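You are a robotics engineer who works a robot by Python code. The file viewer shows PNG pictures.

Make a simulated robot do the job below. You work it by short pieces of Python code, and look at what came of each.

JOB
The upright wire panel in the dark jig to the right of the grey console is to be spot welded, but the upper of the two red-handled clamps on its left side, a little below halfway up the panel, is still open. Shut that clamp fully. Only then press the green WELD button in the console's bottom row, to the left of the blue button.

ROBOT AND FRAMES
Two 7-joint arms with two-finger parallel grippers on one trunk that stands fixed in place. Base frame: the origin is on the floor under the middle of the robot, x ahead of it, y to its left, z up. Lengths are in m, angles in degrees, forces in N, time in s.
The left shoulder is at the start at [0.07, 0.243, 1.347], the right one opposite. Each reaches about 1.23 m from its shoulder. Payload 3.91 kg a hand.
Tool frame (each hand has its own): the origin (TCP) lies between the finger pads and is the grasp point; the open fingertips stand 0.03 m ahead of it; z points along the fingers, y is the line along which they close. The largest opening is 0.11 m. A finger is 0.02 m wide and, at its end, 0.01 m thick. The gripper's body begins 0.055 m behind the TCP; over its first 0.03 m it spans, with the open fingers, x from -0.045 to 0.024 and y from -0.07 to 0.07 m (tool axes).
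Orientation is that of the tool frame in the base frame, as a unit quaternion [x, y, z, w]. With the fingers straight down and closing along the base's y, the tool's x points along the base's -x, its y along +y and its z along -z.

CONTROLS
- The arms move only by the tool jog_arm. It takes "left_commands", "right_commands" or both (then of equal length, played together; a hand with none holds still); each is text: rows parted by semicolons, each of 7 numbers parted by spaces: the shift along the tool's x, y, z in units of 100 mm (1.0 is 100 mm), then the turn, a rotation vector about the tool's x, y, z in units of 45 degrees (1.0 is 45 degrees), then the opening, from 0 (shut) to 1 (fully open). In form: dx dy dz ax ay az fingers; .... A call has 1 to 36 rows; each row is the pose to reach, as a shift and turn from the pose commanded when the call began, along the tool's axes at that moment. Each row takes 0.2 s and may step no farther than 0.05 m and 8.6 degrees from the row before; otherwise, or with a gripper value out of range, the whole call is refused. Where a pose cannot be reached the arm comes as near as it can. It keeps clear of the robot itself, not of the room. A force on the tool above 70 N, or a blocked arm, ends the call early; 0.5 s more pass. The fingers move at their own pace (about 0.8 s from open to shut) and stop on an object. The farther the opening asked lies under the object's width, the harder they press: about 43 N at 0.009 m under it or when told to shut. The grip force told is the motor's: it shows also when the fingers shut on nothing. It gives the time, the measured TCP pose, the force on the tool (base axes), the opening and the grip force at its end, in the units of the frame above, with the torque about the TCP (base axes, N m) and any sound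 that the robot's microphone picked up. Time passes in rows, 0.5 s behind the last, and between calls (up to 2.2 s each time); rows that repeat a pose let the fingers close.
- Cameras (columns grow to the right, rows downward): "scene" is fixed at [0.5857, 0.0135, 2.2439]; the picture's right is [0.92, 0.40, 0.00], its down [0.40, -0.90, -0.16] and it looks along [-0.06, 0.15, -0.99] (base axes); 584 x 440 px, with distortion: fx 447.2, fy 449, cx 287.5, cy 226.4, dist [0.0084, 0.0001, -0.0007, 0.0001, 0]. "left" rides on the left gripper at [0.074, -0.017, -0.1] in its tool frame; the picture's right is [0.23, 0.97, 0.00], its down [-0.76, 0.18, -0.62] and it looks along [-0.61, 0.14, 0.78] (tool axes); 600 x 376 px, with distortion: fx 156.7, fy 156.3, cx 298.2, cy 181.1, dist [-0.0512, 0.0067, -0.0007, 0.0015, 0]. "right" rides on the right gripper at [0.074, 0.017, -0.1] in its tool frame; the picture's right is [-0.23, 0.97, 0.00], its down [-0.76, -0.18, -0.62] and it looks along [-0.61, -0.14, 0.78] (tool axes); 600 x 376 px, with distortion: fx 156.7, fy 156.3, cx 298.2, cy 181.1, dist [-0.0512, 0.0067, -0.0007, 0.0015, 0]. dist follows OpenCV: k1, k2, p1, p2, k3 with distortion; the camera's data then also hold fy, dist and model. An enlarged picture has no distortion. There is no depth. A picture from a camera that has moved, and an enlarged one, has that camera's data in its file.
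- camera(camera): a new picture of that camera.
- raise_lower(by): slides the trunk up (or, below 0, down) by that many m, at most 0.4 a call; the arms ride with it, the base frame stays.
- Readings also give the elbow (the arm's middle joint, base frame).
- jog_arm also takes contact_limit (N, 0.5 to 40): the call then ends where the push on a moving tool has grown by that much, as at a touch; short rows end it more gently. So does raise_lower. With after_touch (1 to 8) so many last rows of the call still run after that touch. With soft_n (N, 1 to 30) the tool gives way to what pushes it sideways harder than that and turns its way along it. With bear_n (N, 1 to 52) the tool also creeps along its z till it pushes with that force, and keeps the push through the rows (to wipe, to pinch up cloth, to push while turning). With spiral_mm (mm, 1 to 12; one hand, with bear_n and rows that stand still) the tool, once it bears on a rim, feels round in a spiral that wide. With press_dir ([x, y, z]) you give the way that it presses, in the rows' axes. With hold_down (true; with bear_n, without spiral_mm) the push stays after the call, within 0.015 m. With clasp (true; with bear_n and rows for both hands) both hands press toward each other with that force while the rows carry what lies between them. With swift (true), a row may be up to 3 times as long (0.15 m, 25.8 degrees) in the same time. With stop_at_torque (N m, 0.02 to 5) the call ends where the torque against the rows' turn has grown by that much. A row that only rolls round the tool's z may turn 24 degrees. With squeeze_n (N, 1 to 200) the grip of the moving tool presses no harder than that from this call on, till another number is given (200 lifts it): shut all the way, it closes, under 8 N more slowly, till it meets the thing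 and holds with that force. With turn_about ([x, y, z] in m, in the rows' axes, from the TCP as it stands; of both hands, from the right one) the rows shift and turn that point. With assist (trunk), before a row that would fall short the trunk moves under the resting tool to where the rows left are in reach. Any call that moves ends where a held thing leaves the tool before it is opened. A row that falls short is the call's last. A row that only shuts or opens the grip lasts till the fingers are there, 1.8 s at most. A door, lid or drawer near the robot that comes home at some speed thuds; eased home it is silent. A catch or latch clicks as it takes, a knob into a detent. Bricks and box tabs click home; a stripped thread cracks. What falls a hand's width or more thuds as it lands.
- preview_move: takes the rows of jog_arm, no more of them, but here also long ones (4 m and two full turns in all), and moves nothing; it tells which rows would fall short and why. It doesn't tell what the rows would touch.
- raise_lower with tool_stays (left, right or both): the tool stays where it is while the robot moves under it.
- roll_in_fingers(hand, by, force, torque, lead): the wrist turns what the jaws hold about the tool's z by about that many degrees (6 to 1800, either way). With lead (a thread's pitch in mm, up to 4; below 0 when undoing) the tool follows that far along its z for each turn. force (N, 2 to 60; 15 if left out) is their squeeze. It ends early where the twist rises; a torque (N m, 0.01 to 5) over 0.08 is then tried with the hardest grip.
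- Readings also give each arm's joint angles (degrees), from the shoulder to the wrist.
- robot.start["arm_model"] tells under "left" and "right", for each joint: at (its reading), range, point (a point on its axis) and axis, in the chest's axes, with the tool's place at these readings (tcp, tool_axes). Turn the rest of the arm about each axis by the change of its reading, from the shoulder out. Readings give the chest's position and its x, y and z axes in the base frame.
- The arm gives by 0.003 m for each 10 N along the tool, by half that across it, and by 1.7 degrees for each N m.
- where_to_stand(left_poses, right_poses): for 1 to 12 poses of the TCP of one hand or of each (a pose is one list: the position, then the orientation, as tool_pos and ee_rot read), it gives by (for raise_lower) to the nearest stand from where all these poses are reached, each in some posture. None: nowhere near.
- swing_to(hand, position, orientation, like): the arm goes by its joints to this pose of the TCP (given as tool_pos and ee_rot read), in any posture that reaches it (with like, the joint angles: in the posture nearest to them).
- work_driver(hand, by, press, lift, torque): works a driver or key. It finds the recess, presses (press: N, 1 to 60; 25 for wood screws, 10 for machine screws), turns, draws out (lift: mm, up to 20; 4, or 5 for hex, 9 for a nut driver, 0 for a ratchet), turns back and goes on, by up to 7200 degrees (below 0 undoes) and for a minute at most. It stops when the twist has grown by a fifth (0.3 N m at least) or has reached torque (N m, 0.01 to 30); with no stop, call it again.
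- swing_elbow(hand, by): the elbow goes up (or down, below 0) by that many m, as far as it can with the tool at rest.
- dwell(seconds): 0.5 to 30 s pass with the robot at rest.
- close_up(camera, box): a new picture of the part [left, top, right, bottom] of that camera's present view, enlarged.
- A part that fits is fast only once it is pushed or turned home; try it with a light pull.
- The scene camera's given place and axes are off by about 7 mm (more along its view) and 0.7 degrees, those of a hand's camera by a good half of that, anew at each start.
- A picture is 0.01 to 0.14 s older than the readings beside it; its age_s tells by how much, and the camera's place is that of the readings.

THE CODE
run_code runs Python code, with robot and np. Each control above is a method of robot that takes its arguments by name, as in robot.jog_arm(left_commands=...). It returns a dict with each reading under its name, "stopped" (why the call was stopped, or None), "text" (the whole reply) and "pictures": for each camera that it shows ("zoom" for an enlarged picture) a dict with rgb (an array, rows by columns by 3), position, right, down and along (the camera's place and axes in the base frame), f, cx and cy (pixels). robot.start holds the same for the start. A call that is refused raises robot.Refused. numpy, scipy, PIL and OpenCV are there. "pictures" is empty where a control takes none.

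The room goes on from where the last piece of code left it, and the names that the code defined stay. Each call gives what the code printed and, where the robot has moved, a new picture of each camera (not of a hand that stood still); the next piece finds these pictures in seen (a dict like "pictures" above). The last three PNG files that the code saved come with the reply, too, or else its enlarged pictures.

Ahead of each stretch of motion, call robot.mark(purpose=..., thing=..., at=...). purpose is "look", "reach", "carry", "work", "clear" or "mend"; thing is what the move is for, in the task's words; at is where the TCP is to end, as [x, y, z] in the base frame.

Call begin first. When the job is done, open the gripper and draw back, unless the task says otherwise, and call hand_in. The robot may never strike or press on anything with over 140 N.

Request:
begin()

```text
The code runs in /workdir/runs/start0.
t: 0.0
left_tool_pos: [0.8827, 0.0351, 0.941]
left_ee_rot: [-0.001, 1.0, 0.001, 0.0]
left_wrist_force: [0.2, -0.6, 0.8]
left_wrist_torque: [-0.01, 0.01, 0.02]
left_width: 0.1101
left_gripper_force: 0.1
left_joint angles: [36.8, -14.4, -4.2, 78.5, -9.8, -116.0, 7.7]
left_elbow: [0.4134, 0.1048, 0.9508]
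right_tool_pos: [0.533, -0.1062, 1.3534]
right_ee_rot: [0.0, 1.0, 0.0, 0.0]
right_wrist_force: [1.1, -0.3, 0.4]
right_wrist_torque: [-0.01, -0.01, 0.01]
right_width: 0.1101
right_gripper_force: 0.0
right_joint angles: [104.0, 43.8, -78.6, 129.5, -69.0, 99.6, -91.6]
right_elbow: [0.4717, -0.5897, 1.4542]
trunk travel left (down, up): [-0.792, 0.148]
chest position: [0.013, -0.003, 1.3462]
chest axes: [[1.0, 0.0004, -0.0096], [-0.0004, 1.0, 0.0028], [0.0096, -0.0028, 0.9999]]
at 0 s; pictures: scene, right, left
```

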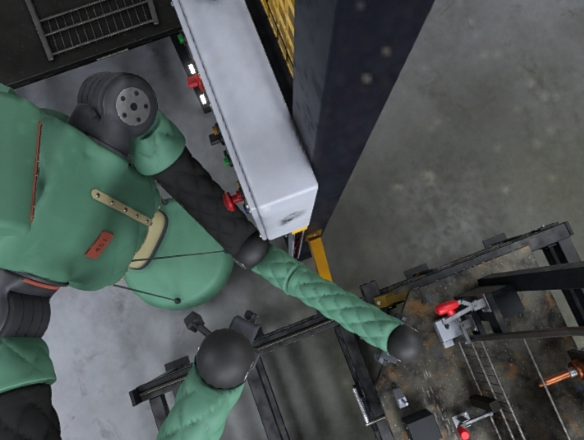

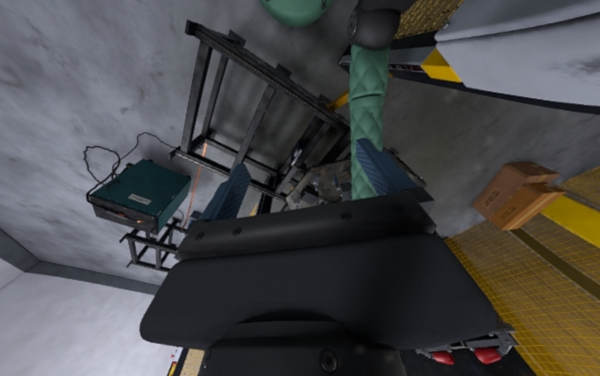

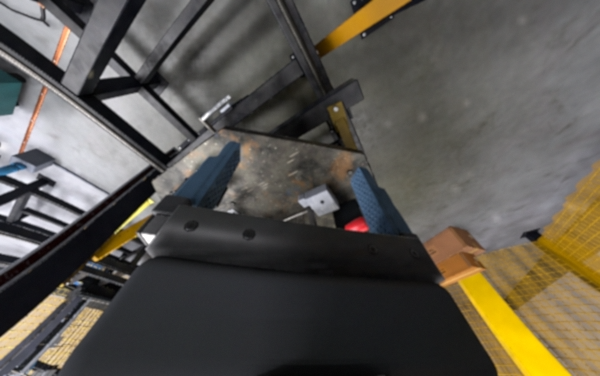

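```python
import json
print(robot.start.keys())
for k,p in robot.start['pictures'].items():
    print(k,{a:(b if a!='rgb' else b.shape) for a,b in p.items()})
print(robot.start['arm_model'])
r=robot.close_up(camera='scene',box=[400,240,584,440])
r=robot.close_up(camera='scene',box=[150,20,330,260])
r=robot.close_up(camera='right',box=[380,290,560,376])
```

```text
dict_keys(['stopped', 'text', 't', 'left_tool_pos', 'left_ee_rot', 'left_wrist_force', 'left_wrist_torque', 'left_width', 'left_gripper_force', 'left_joint angles', 'left_elbow', 'right_tool_pos', 'right_ee_rot', 'right_wrist_force', 'right_wrist_torque', 'right_width', 'right_gripper_force', 'right_joint angles', 'right_elbow', 'trunk travel left (down, up)', 'chest position', 'chest axes', 'pictures', 'arm_model'])
scene {'position': array([0.5857, 0.0135, 2.2439]), 'right': array([0.9162, 0.4006, 0.    ]), 'down': array([ 0.3953, -0.9042, -0.162 ]), 'along': array([-0.0649,  0.1484, -0.9868]), 'f': 447.2, 'cx': 287.5, 'cy': 226.4, 'fy': 449.0, 'dist': array([ 0.0084,  0.0001, -0.0007,  0.0001,  0.    ]), 'model': 'radial', 'age_s': 0.045, 'rgb': (440, 584, 3)}
right {'position': array([ 0.46  , -0.0899,  1.4541]), 'right': array([ 0.2257,  0.9742, -0.    ]), 'down': array([ 0.763 , -0.1767,  0.6219]), 'along': array([ 0.6058, -0.1404, -0.7832]), 'f': 156.7, 'cx': 298.2, 'cy': 181.1, 'fy': 156.3, 'dist': array([-0.0512,  0.0067, -0.0007,  0.0015,  0.    ]), 'model': 'radial', 'age_s': 0.039, 'rgb': (376, 600, 3)}
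left {'position': array([0.8095, 0.0185, 1.0417]), 'right': array([-2.265e-01,  9.740e-01,  5.000e-04]), 'down': array([0.7623, 0.1769, 0.6226]), 'along': array([ 0.6063,  0.1415, -0.7826]), 'f': 156.7, 'cx': 298.2, 'cy': 181.1, 'fy': 156.3, 'dist': array([-0.0512,  0.0067, -0.0007,  0.0015,  0.    ]), 'model': 'radial', 'age_s': 0.025, 'rgb': (376, 600, 3)}
{'left': {'at': [36.79, -14.37, -4.24, 78.54, -9.84, -115.96, 7.7], 'range': [[-66.0, 170.0], [-23.0, 147.0], [-147.0, 147.0], [2.0, 144.0], [-164.0, 164.0], [-115.0, 115.0], [-172.0, 172.0]], 'point': [[0.057, 0.1597, 0.0009], [0.057, 0.2463, 0.0006], [0.1524, 0.2057, -0.1242], [0.4038, 0.1083, -0.3925], [0.5605, 0.0809, -0.3525], [0.8602, 0.0407, -0.1982], [0.8612, 0.0405, -0.2532]], 'axis': [[0.0, -1.0, 0.0028], [0.795, 0.0017, 0.6066], [-0.5876, 0.2503, 0.7695], [-0.2089, -0.9656, 0.1547], [-0.8829, 0.1182, -0.4545], [-0.1339, -0.991, 0.0024], [-0.0183, 0.0049, 0.9998]], 'slides': [False, False, False, False, False, False, False], 'tcp': [0.8636, 0.0398, -0.3882], 'tool_axes': [[-0.9998, -0.0002, -0.0183], [-0.0001, 1.0, -0.0049], [0.0183, -0.0049, -0.9998]]}, 'right': {'at': [104.02, 43.82, -78.58, 129.52, -69.0, 99.56, -91.57], 'range': [[-66.0, 170.0], [-23.0, 147.0], [-147.0, 147.0], [2.0, 144.0], [-164.0, 164.0], [-115.0, 115.0], [-172.0, 172.0]], 'point': [[0.057, -0.1521, 0.0017], [0.057, -0.2387, 0.002], [0.1703, -0.351, 0.0318], [0.4572, -0.5866, 0.1146], [0.4953, -0.4321, 0.1541], [0.5034, -0.0971, 0.2089], [0.5045, -0.0974, 0.1539]], 'axis': [[0.0, -1.0, 0.0028], [0.2516, -0.0027, -0.9678], [0.6983, -0.6919, 0.1835], [-0.3794, -0.1403, 0.9145], [0.0239, 0.9866, 0.1613], [-0.9995, 0.0272, -0.0185], [0.0184, -0.0053, -0.9998]], 'slides': [False, False, False, False, False, False, False], 'tcp': [0.5069,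 -0.0981, 0.0189], 'tool_axes': [[-0.9998, -0.0002, -0.0184], [-0.0001, 1.0, -0.0053], [0.0184, -0.0053, -0.9998]]}}
at 0 s; pictures: 002_zoom.png, 003_zoom.png, 004_zoom.png
```

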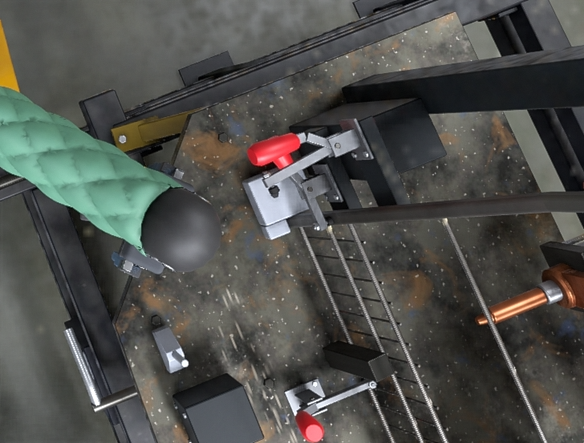

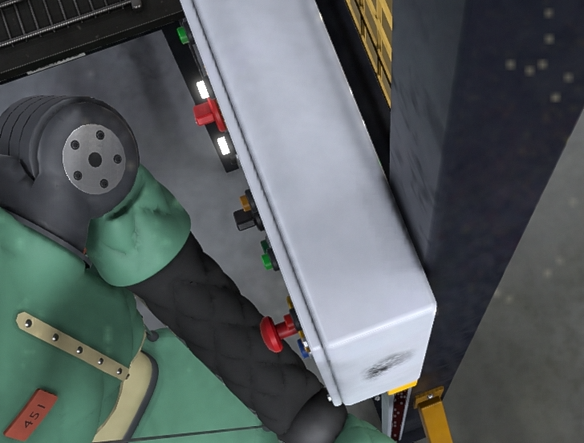

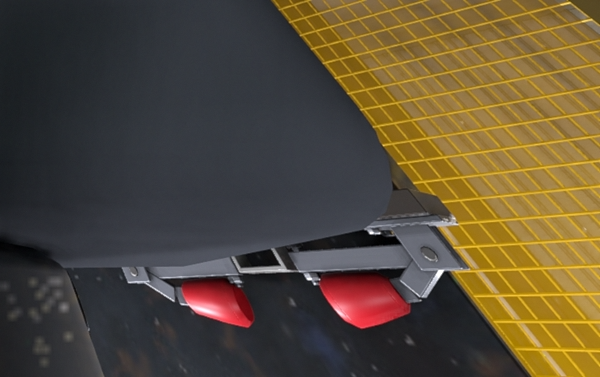

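```python
from PIL import Image
import cv2
from scipy.spatial.transform import Rotation as R
S0=robot.start['pictures']
def save(p,name,scale=1,rot=False):
    im=Image.fromarray(p['rgb'] if isinstance(p,dict) else p)
    if scale!=1: im=im.resize((int(im.width*scale),int(im.height*scale)),Image.LANCZOS)
    if rot: im=im.rotate(180)
    im.save(name)
r=robot.close_up(camera='scene',box=[425,270,530,360]); z1=r['pictures']['zoom']; save(z1,'a.png',2)
print({a:(b if a!='rgb' else b.shape) for a,b in z1.items()})
save(S0['scene'],'b.png',2)
save(S0['right'],'c.png',2,True)
```

```text
{'position': array([0.5857, 0.0135, 2.2439]), 'right': array([0.9162, 0.4006, 0.    ]), 'down': array([ 0.3953, -0.9042, -0.162 ]), 'along': array([-0.0649,  0.1484, -0.9868]), 'f': 2210.9, 'cx': -645.5, 'cy': -214.8, 'age_s': 0.045, 'rgb': (443, 584, 3)}
at 0 s; pictures: a.png, b.png, c.png
```

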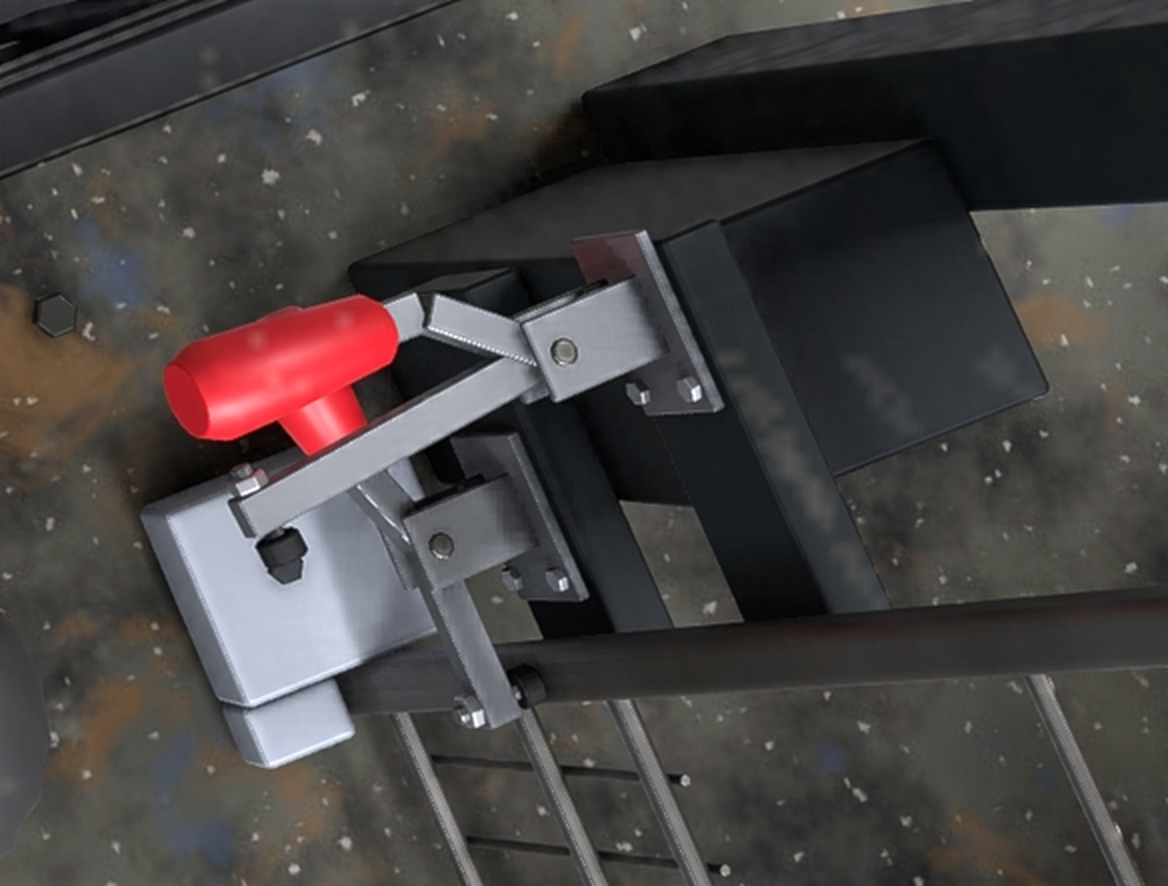

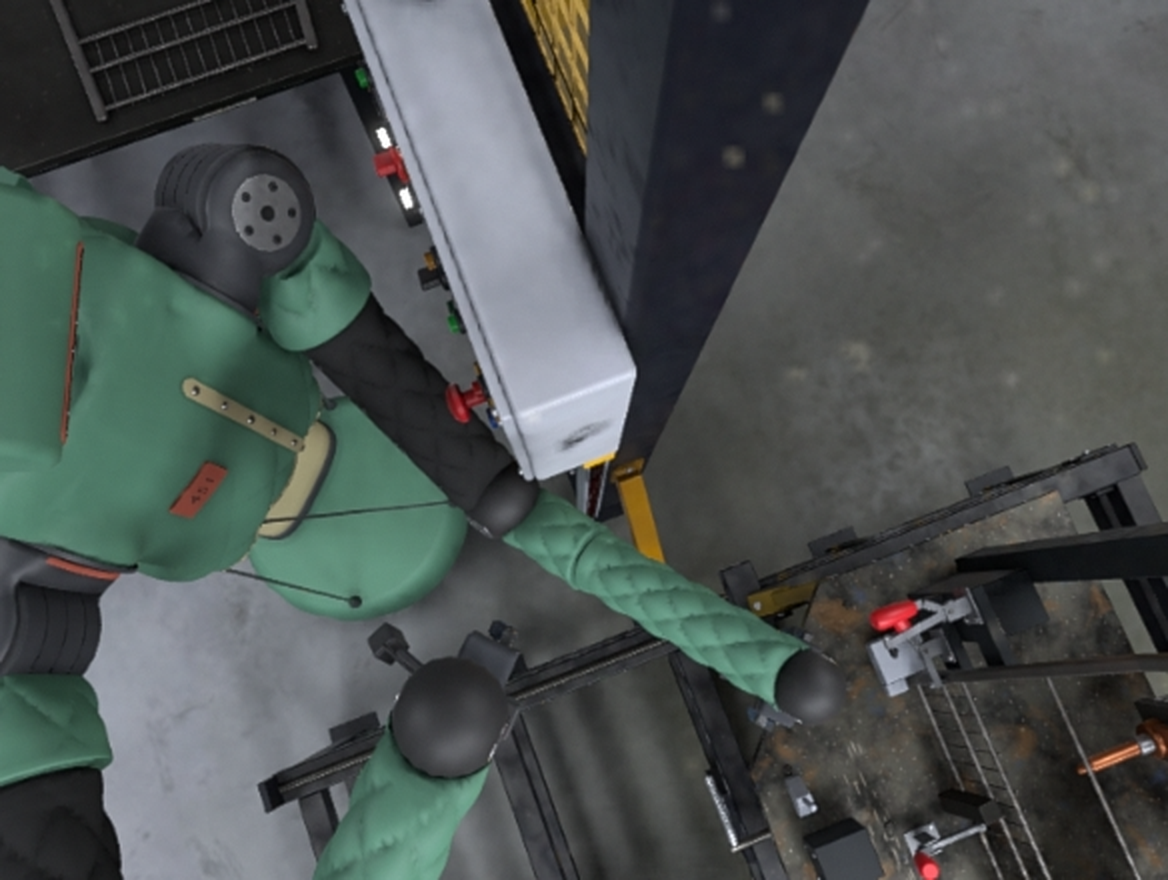

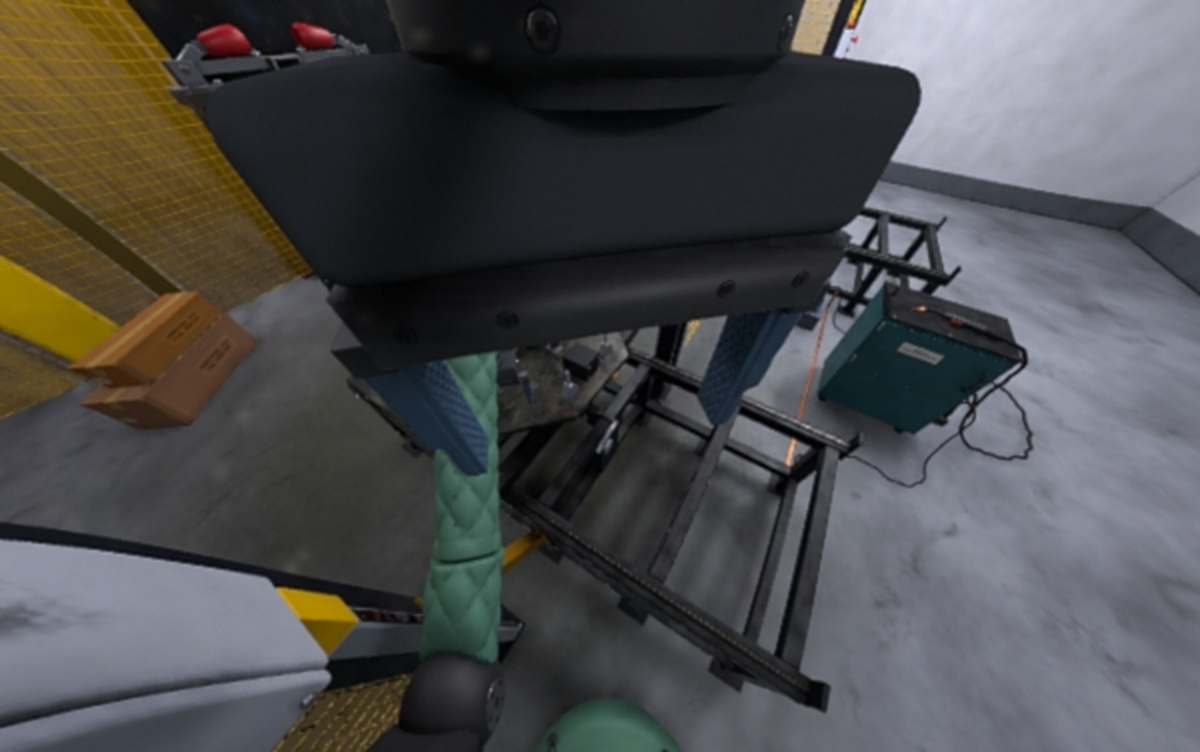

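```python
r=robot.close_up(camera='left',box=[270,160,400,250]); zl=r['pictures']['zoom']; save(zl,'a.png',2,True)
print({a:(b if a!='rgb' else b.shape) for a,b in zl.items()})
save(S0['left'],'b.png',2,True)
r=robot.close_up(camera='scene',box=[190,130,290,250]); zc=r['pictures']['zoom']; save(zc,'c.png',2)
print({a:(b if a!='rgb' else b.shape) for a,b in zc.items()})
```

```text
{'position': array([0.8095, 0.0185, 1.0417]), 'right': array([-2.265e-01,  9.740e-01,  5.000e-04]), 'down': array([0.7623, 0.1769, 0.6226]), 'along': array([ 0.6063,  0.1415, -0.7826]), 'f': 635.9, 'cx': 145.3, 'cy': 87.3, 'age_s': 0.025, 'rgb': (377, 600, 3)}
{'position': array([0.5857, 0.0135, 2.2439]), 'right': array([0.9162, 0.4006, 0.    ]), 'down': array([ 0.3953, -0.9042, -0.162 ]), 'along': array([-0.0649,  0.1484, -0.9868]), 'f': 1657.3, 'cx': 467.7, 'cy': 355.5, 'age_s': 0.045, 'rgb': (443, 584, 3)}
at 0 s; pictures: a.png, b.png, c.png
```

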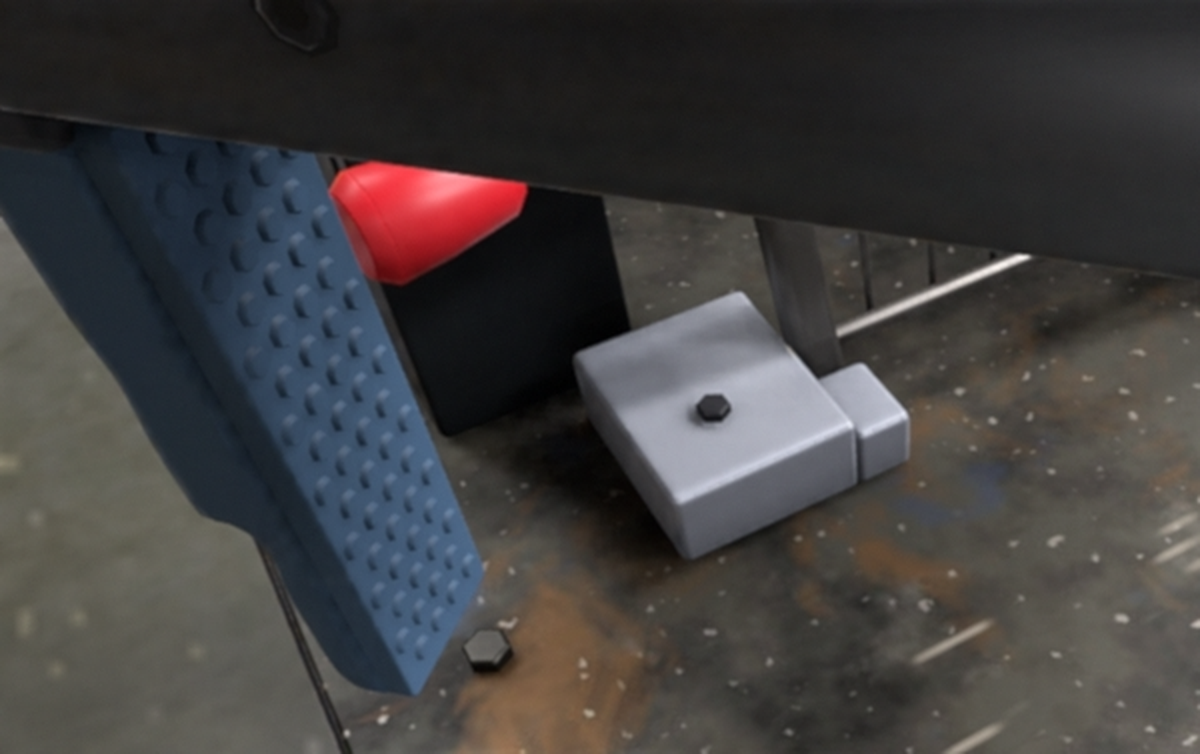

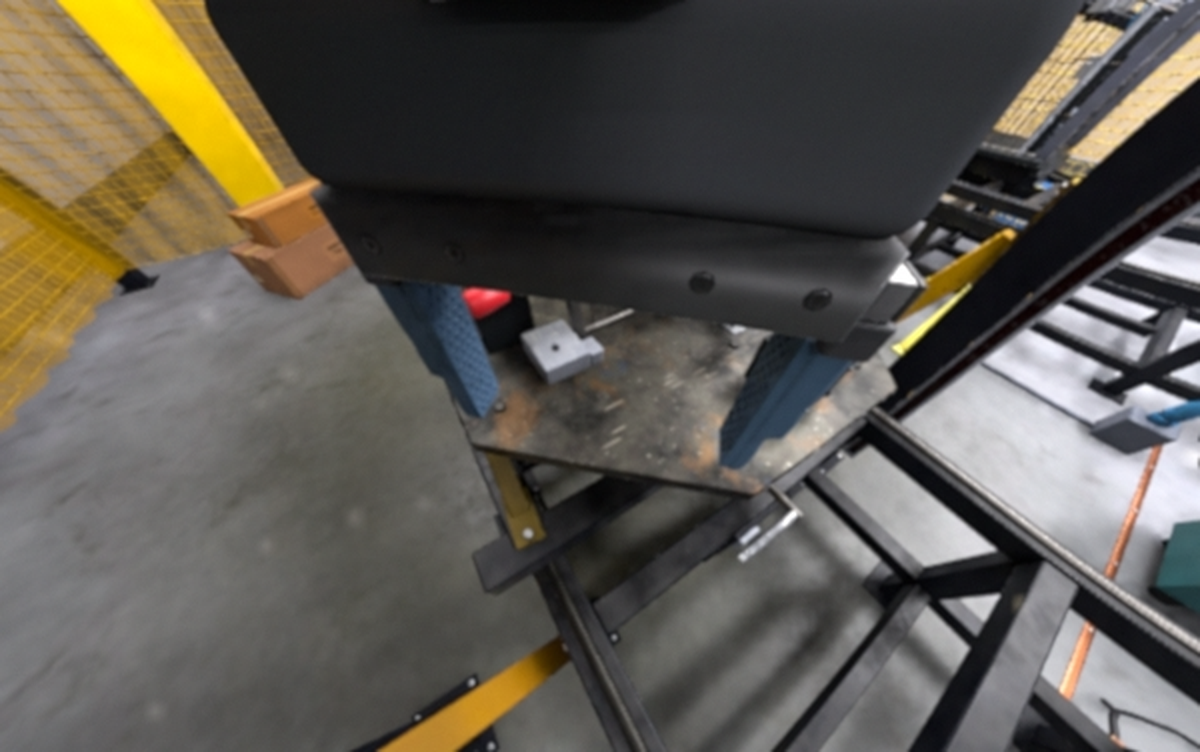

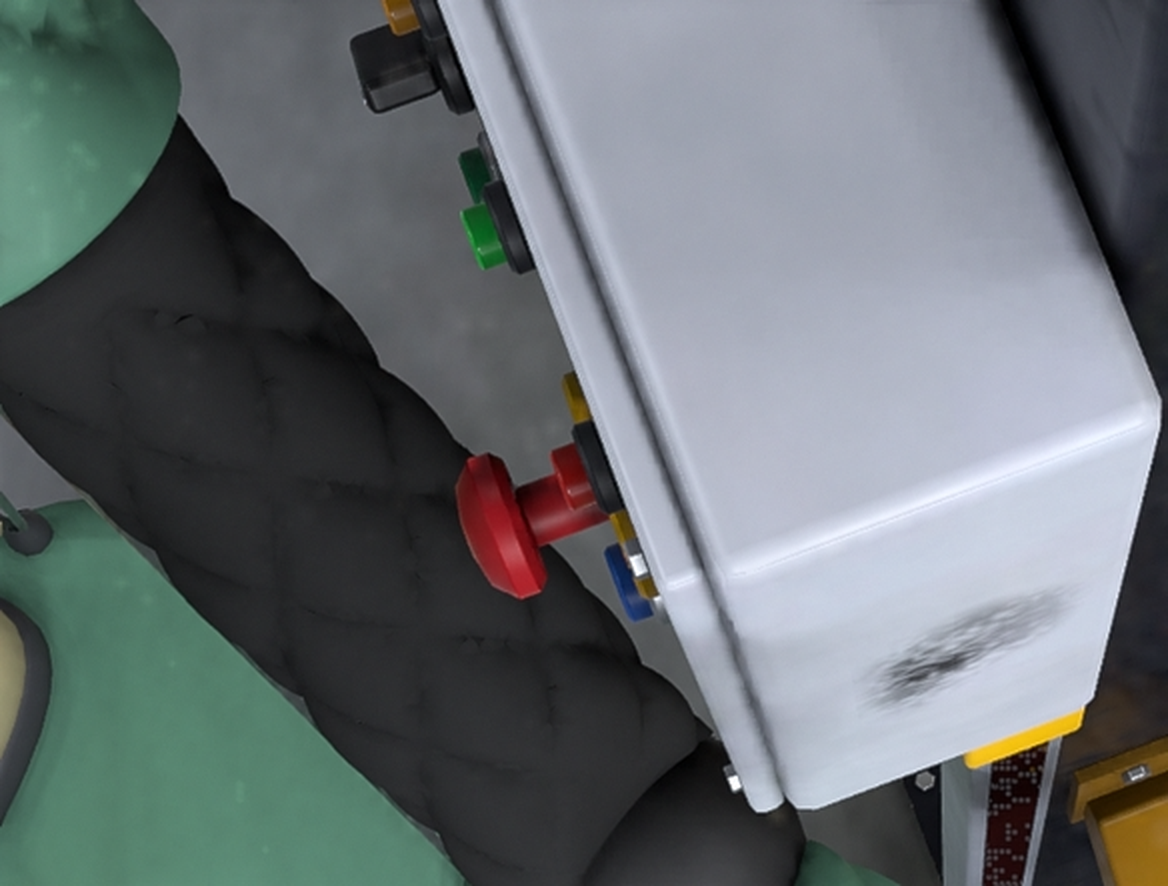

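```python
def ray(p,u,v):
    f=p['f']; fy=p.get('fy',f)
    if 'dist' in p:
        K=np.array([[f,0,p['cx']],[0,fy,p['cy']],[0,0,1.]])
        xy=cv2.undistortPointsIter(np.array([[[u,v]]],float),K,np.array(p['dist']),None,None,(cv2.TERM_CRITERIA_COUNT|cv2.TERM_CRITERIA_EPS,100,1e-9))[0,0]
    else: xy=np.array([(u-p['cx'])/f,(v-p['cy'])/fy])
    d=p['along']+xy[0]*p['right']+xy[1]*p['down']
    return np.array(p['position']),d/np.linalg.norm(d)
def proj(p,X):
    X=np.atleast_2d(X)-p['position']
    x=X@p['right']/(X@p['along']); y=X@p['down']/(X@p['along'])
    if 'dist' in p:
        k1,k2,p1,p2,k3=p['dist']; r2=x*x+y*y; s=1+k1*r2+k2*r2**2+k3*r2**3
        x,y=x*s+2*p1*x*y+p2*(r2+2*x*x), y*s+p1*(r2+2*y*y)+2*p2*x*y
    return np.c_[x*p['f']+p['cx'],y*p.get('fy',p['f'])+p['cy']]
def tri(*rays):
    A=np.zeros((3,3));b=np.zeros(3)
    for o,d in rays:
        M=np.eye(3)-np.outer(d,d);A+=M;b+=M@o
    X=np.linalg.solve(A,b)
    return X,[round(float(np.linalg.norm(np.cross(X-o,d))),4) for o,d in rays]
def atz(r,z):
    o,d=r; return o+d*(z-o[2])/d[2]
def r2(p,u,v,s=2,rot=False):
    h,w=p['rgb'].shape[:2]
    if rot: u=w*s-1-u; v=h*s-1-v
    return ray(p,(u+.5)/s-.5,(v+.5)/s-.5)
np.set_printoptions(precision=4,suppress=True)
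print('bolt',tri(r2(z1,55,315),r2(zl,487,646,2,True)))
print('block FL',tri(r2(z1,163,517),r2(zl,680,500,2,True)))
print('block FR',tri(r2(z1,247,703),r2(zl,853,425,2,True)))
print('small FR',tri(r2(z1,272,765),r2(zl,905,413,2,True)))
print('post corner',tri(r2(z1,350,268),r2(zl,445,433,2,True)))
print('lower handle',tri(r2(z1,285,320),r2(zl,360,225,2,True)))
for z in (0.85,0.9,0.95,1.0,1.05):
    print(z,'pivU',atz(r2(z1,565,351),z),'tipU',atz(r2(z1,180,395),z),'pivL',atz(r2(z1,442,545),z))
```

```text
bolt (array([1.0023, 0.1923, 0.7263]), [0.0036, 0.0036])
block FL (array([1.0526, 0.1436, 0.7496]), [0.0042, 0.0042])
block FR (array([1.1017, 0.1002, 0.7434]), [0.0051, 0.0051])
small FR (array([1.1192, 0.0859, 0.7351]), [0.0057, 0.0057])
post corner (array([1.0898, 0.2492, 0.72  ]), [0.0048, 0.0048])
lower handle (array([1.0336, 0.2045, 0.8542]), [0.003, 0.003])
0.85 pivU [1.1201 0.229  0.85  ] tipU [1.0153 0.1685 0.85  ] pivL [1.1053 0.1582 0.85  ]
0.9 pivU [1.101  0.2213 0.9   ] tipU [0.9999 0.163  0.9   ] pivL [1.0867 0.153  0.9   ]
0.95 pivU [1.0818 0.2135 0.95  ] tipU [0.9845 0.1574 0.95  ] pivL [1.068  0.1478 0.95  ]
1.0 pivU [1.0626 0.2058 1.    ] tipU [0.9691 0.1518 1.    ] pivL [1.0494 0.1427 1.    ]
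1.05 pivU [1.0434 0.1981 1.05  ] tipU [0.9537 0.1463 1.05  ] pivL [1.0308 0.1375 1.05  ]
at 0 s; pictures: none, as the robot has not moved
```

```python
def hdir(p,a,b,s=2,z=0.9):
    A=atz(r2(p,*a,s),z);B=atz(r2(p,*b,s),z);d=B-A
    return np.degrees(np.arctan2(d[1],d[0]))
print('block',hdir(z1,(163,517),(247,703)))
print('wire',hdir(z1,(400,715),(470,884)),hdir(z1,(1040,678),(1135,884)))
print('plate',hdir(z1,(643,232),(722,410)),hdir(z1,(517,435),(587,598)))
print('console',hdir(zc,(440,0),(668,583)), hdir(zc,(1000,0),(1160,405)))
ang=np.radians(-42.5); rr=np.array([np.cos(ang),np.sin(ang),0]); nn=np.array([-rr[1],rr[0],0])
# lean from the frame upright
def lean(p,a,b):
    N=np.cross(r2(p,*a)[1],r2(p,*b)[1])
    return np.degrees(np.arctan(-N[2]/(N@nn)))
print('lean',lean(z1,(400,712),(1168,668)),lean(z1,(560,643),(1168,590)),lean(z1,(442,545),(565,351)),lean(z1,(587,598),(722,410)),lean(z1,(350,265),(590,165)),lean(z1,(590,95),(1168,25)))
r=robot.close_up(camera='scene',box=[425,280,495,335]); z2=r['pictures']['zoom']; save(z2,'a.png',2)
print({a:(b if a!='rgb' else b.shape) for a,b in z2.items()})
r=robot.close_up(camera='scene',box=[430,230,584,440]); z3=r['pictures']['zoom']; save(z3,'b.png',2)
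```

```text
block -44.18913932498161
wire -46.3775090280753 -45.160996130868824
plate -45.68690132432214 -46.02458502569518
console -44.75614518296265 -45.93287397615862
lean 17.366647897046654 18.52484788240342 -33.958639843005194 -38.438177279387325 75.01290964386507 1.1113982300188203
{'position': array([0.5857, 0.0135, 2.2439]), 'right': array([0.9162, 0.4006, 0.    ]), 'down': array([ 0.3953, -0.9042, -0.162 ]), 'along': array([-0.0649,  0.1484, -0.9868]), 'f': 3617.4, 'cx': -1101.2, 'cy': -431.7, 'age_s': 0.045, 'rgb': (443, 584, 3)}
at 0 s; pictures: a.png, b.png
```

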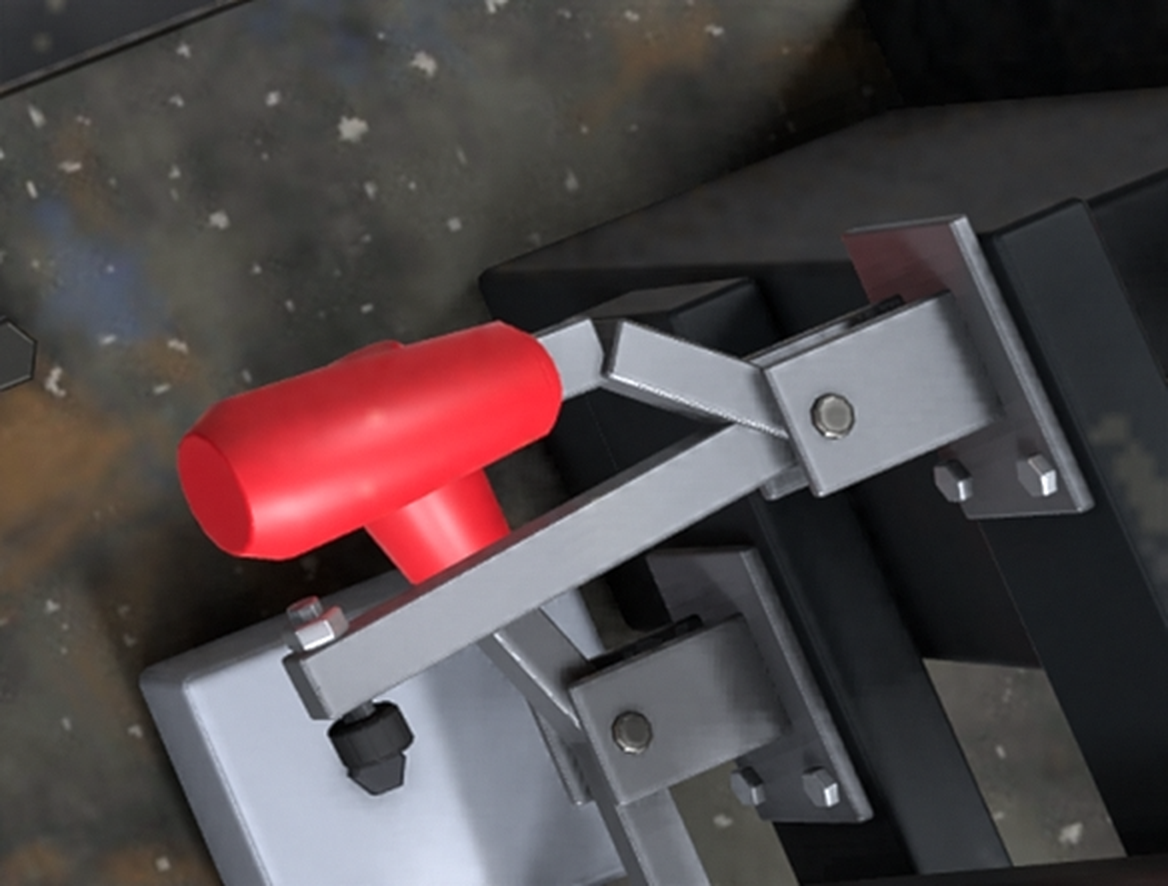

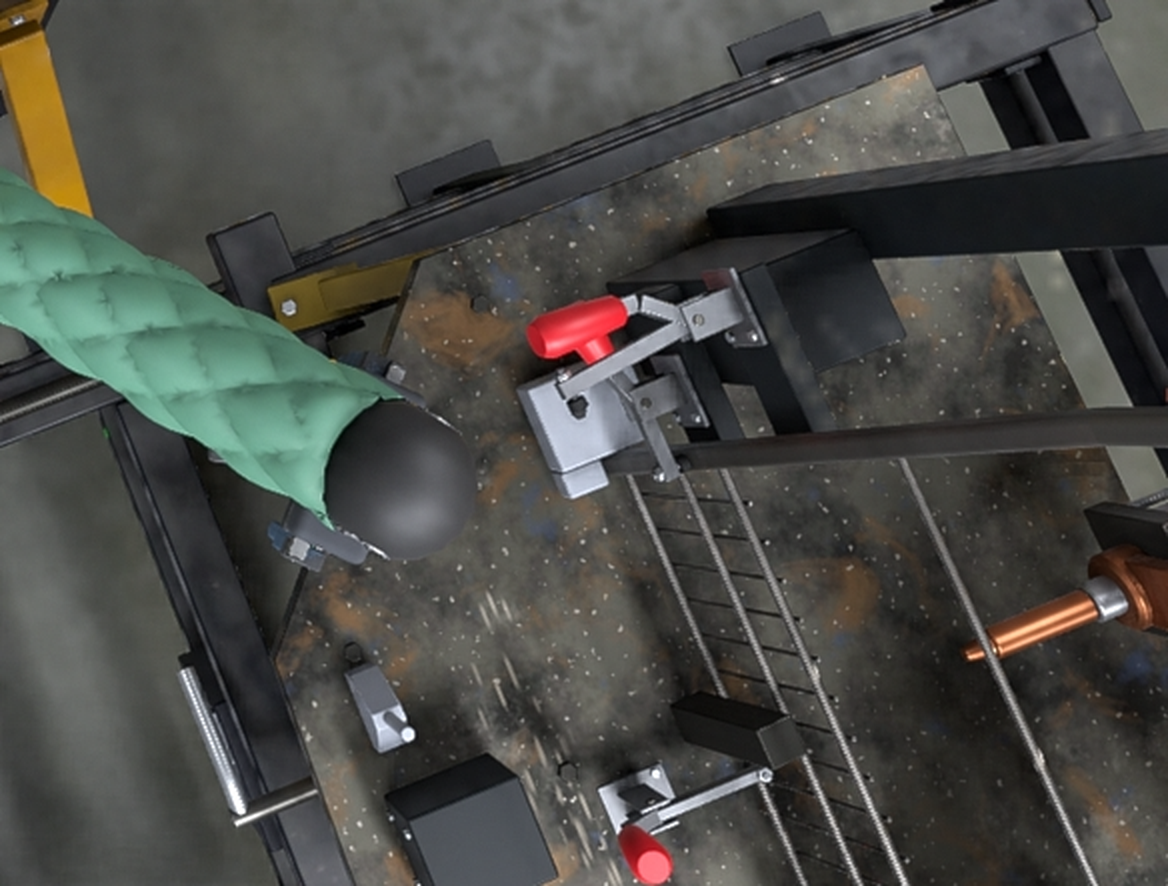

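```python
r=robot.close_up(camera='right',box=[320,0,520,125]); zr=r['pictures']['zoom']; save(zr,'a.png',2,True)
print({a:(b if a!='rgb' else b.shape) for a,b in zr.items()})
r=robot.close_up(camera='scene',box=[230,170,350,290]); z4=r['pictures']['zoom']; save(z4,'b.png',2)
print({a:(b if a!='rgb' else b.shape) for a,b in z4.items()})
r=robot.close_up(camera='left',box=[300,0,460,100]); zl2=r['pictures']['zoom']; save(zl2,'c.png',2,True)
```

```text
{'position': array([ 0.46  , -0.0899,  1.4541]), 'right': array([ 0.2257,  0.9742, -0.    ]), 'down': array([ 0.763 , -0.1767,  0.6219]), 'along': array([ 0.6058, -0.1404, -0.7832]), 'f': 413.5, 'cx': -49.6, 'cy': 525.9, 'age_s': 0.039, 'rgb': (377, 600, 3)}
{'position': array([0.5857, 0.0135, 2.2439]), 'right': array([0.9162, 0.4006, 0.    ]), 'down': array([ 0.3953, -0.9042, -0.162 ]), 'along': array([-0.0649,  0.1484, -0.9868]), 'f': 1657.3, 'cx': 282.7, 'cy': 207.9, 'age_s': 0.045, 'rgb': (443, 584, 3)}
at 0 s; pictures: a.png, b.png, c.png
```

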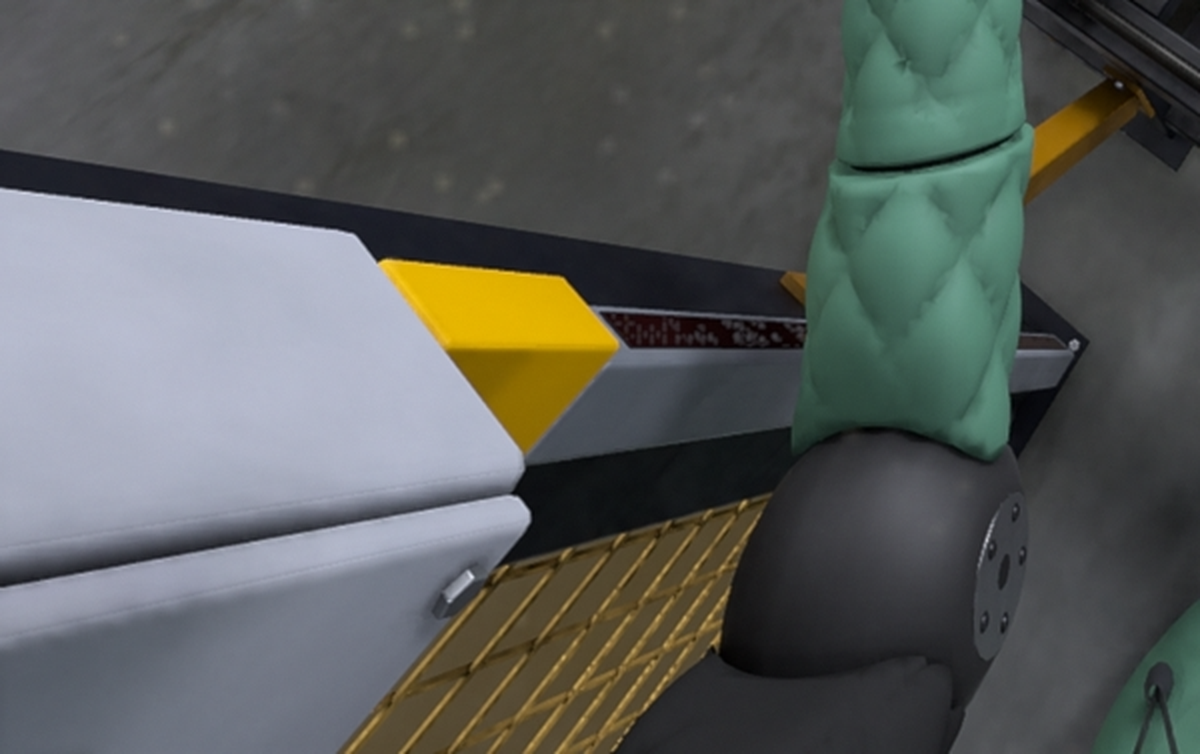

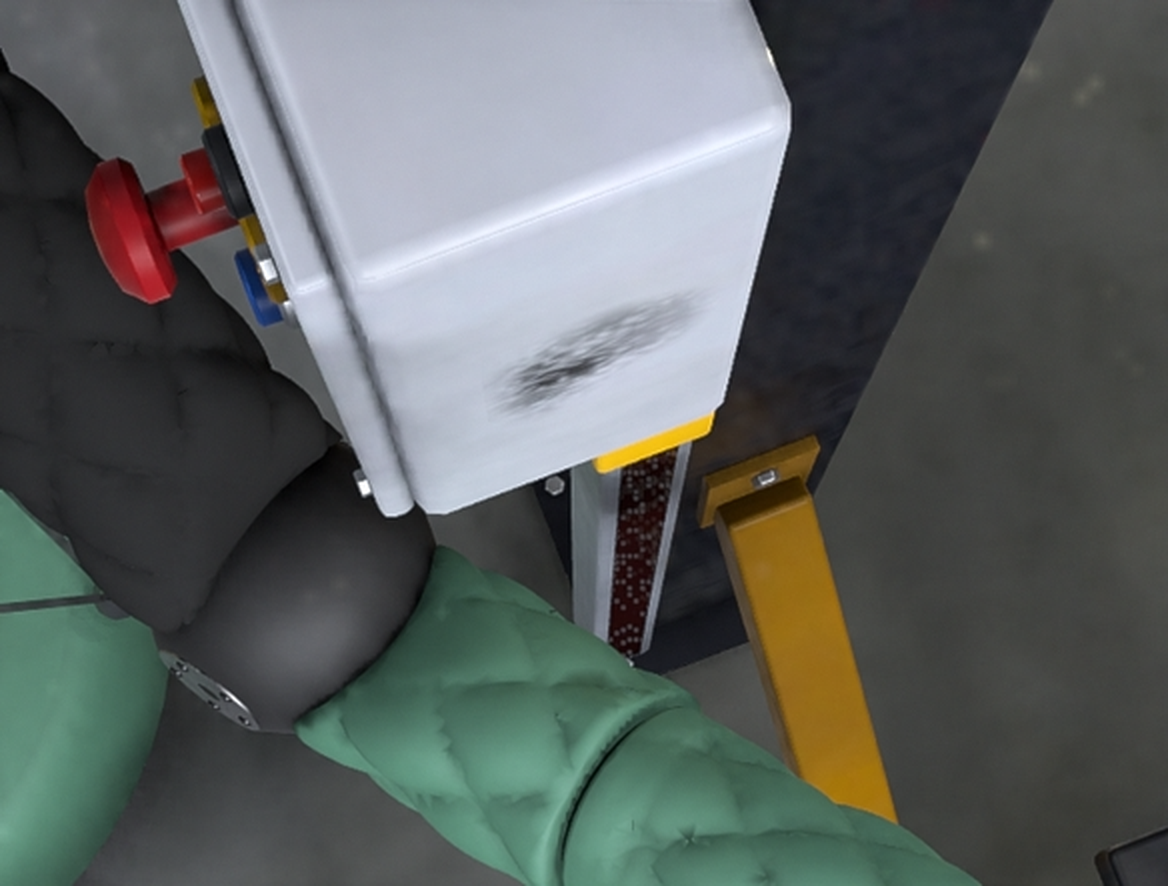

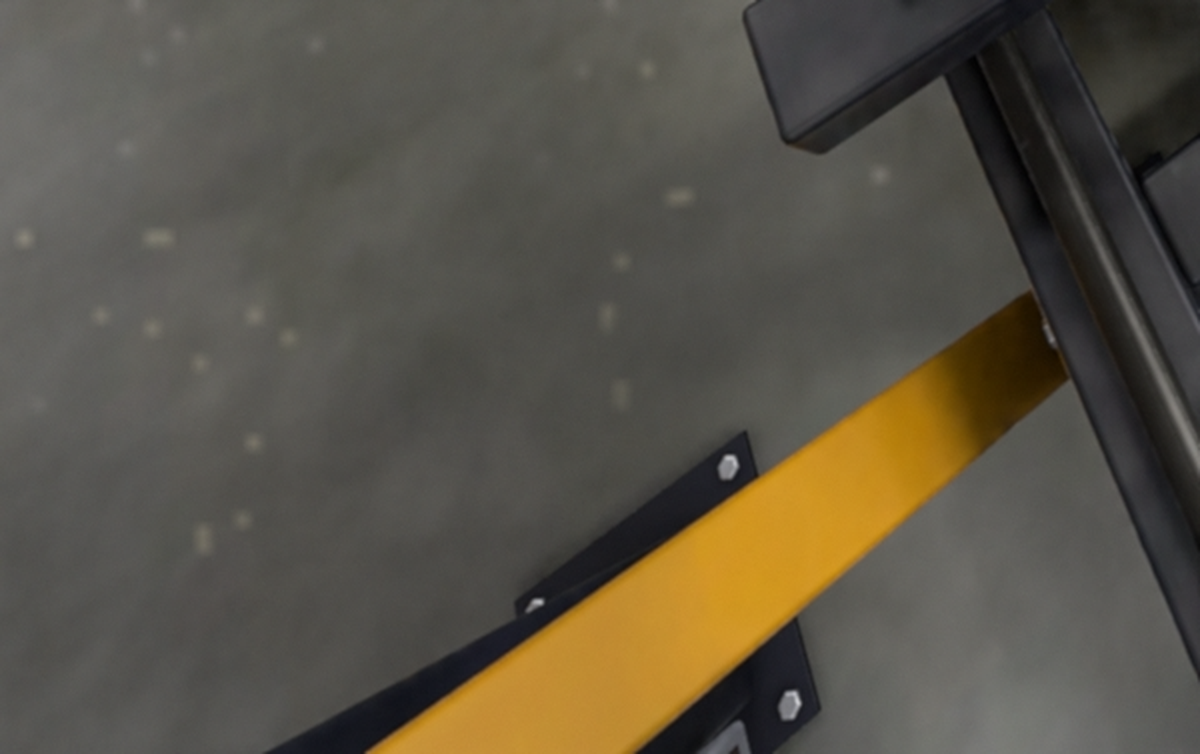

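```python
ang=np.radians(-45.3); rr=np.array([np.cos(ang),np.sin(ang),0]); nn=np.array([-rr[1],rr[0],0]); zz=np.array([0,0,1.])
C=np.c_[rr,nn,zz]   # cell -> base
def cell(X): return np.array(X)@C
def base(c): return C@np.array(c)
def show(n,t): print(n,t[0],'cell',cell(t[0]),t[1])
show('console bottom front corner',tri(r2(z4,395,513),r2(zr,528,512,2,True)))
show('console bottom back corner',tri(r2(z4,723,405),r2(zr,352,234,2,True)))
show('screw',tri(r2(z4,362,484),r2(zr,452,597,2,True)))
show('yellow front bottom',tri(r2(z4,602,471),r2(zr,618,347,2,True)))
show('yellow back bottom',tri(r2(z4,712,431),r2(zr,563,277,2,True)))
# pillar's far edge: intersect planes
def plane(p,a,b,rot=False):
    N=np.cross(r2(p,*a,2,rot)[1],r2(p,*b,2,rot)[1]); N/=np.linalg.norm(N); return N,N@p['position']
N1,d1=plane(z4,(1052,0),(815,490)); N2,d2=plane(zr,(0,150),(780,270),True)
for z in (0.5,0.9,1.2): 
    X=np.linalg.solve(np.array([N1,N2,zz]),[d1,d2,z]); print('pillar edge',X,cell(X))
for n_,k in (('Lsh',[0.07,0.243,1.347]),('Rsh',[0.07,-0.243,1.347]),('Lel',robot.start['left_elbow']),('Ltcp',robot.start['left_tool_pos']),('Rtcp',robot.start['right_tool_pos'])): print(n_,cell(k))
AM=robot.start['arm_model']
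def fk(hand,q,st=None):
    st=st or robot.start
    m=AM[hand]; Rm=np.eye(3); t=np.zeros(3); pts=[];axs=[]
    for i in range(7):
        p=np.array(m['point'][i]); a=np.array(m['axis'][i]); a/=np.linalg.norm(a)
        pts.append(Rm@p+t); axs.append(Rm@a)
        Ri=R.from_rotvec(a*np.radians(q[i]-m['at'][i])).as_matrix()
        t=Rm@(p-Ri@p)+t; Rm=Rm@Ri
    tcp=Rm@np.array(m['tcp'])+t; T=Rm@np.array(m['tool_axes']).T
    Cx=np.array(st['chest axes']).T; c=np.array(st['chest position'])
    return Cx@tcp+c, Cx@T, np.array([Cx@p+c for p in pts]), np.array([Cx@a for a in axs])
for h in('left','right'):
    print(fk(h,AM[h]['at'])[:3])
print(robot.preview_move(left_commands='0 0 -0.3 0 0.3 0 1')['text'])
```

```text
console bottom front corner [0.4743 0.1267 1.1336] cell [0.2436 0.4262 1.1336] [0.0013, 0.0013]
console bottom back corner [0.5604 0.2053 1.1329] cell [0.2483 0.5428 1.1329] [0.0005, 0.0005]
screw [0.4613 0.1298 1.1487] cell [0.2322 0.4192 1.1487] [0.0008, 0.0008]
yellow front bottom [0.5263 0.1839 1.0192] cell [0.2395 0.5034 1.0192] [0.0006, 0.0006]
yellow back bottom [0.5579 0.2144 1.018 ] cell [0.24   0.5474 1.018 ] [0.0006, 0.0006]
pillar edge [0.6086 0.3038 0.5   ] [0.2122 0.6463 0.5   ]
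pillar edge [0.6064 0.3041 0.9   ] [0.2103 0.6449 0.9   ]
pillar edge [0.6046 0.3044 1.2   ] [0.2089 0.6439 1.2   ]
Lsh [-0.1235  0.2207  1.347 ]
Rsh [ 0.222  -0.1212  1.347 ]
Lel [0.2163 0.3676 0.9508]
Ltcp [0.5959 0.6521 0.941 ]
Rtcp [0.4504 0.3042 1.3534]
(array([0.8729, 0.0382, 0.9499]), array([[-1.    , -0.0005,  0.0087],
       [-0.0005,  1.    , -0.0021],
       [-0.0087, -0.0021, -0.9999]]), array([[0.0699, 0.1567, 1.347 ],
       [0.0699, 0.2433, 1.3469],
       [0.1641, 0.2031, 1.2211],
       [0.413 , 0.1066, 0.9502],
       [0.5701, 0.0791, 0.9886],
       [0.8713, 0.0386, 1.1399],
       [0.8718, 0.0386, 1.0849]]))
(array([ 0.5201, -0.101 ,  1.36  ]), array([[-1.    , -0.0006,  0.0088],
       [-0.0005,  1.    , -0.0025],
       [-0.0088, -0.0025, -0.9999]]), array([[ 0.0701, -0.1551,  1.3469],
       [ 0.0701, -0.2417,  1.347 ],
       [ 0.1837, -0.354 ,  1.3754],
       [ 0.4715, -0.5897,  1.4548],
       [ 0.51  , -0.4353,  1.4943],
       [ 0.5184, -0.1005,  1.55  ],
       [ 0.519 , -0.1006,  1.495 ]]))
left hand would fall short: row 1 (row 1: the arm would meet the robot's body; short by 0.03 m and 14.0 degrees; another posture of the arm reaches the last pose; with assist the robot looks for a place from which the rows are in reach)
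at 0 s; pictures: scene
```

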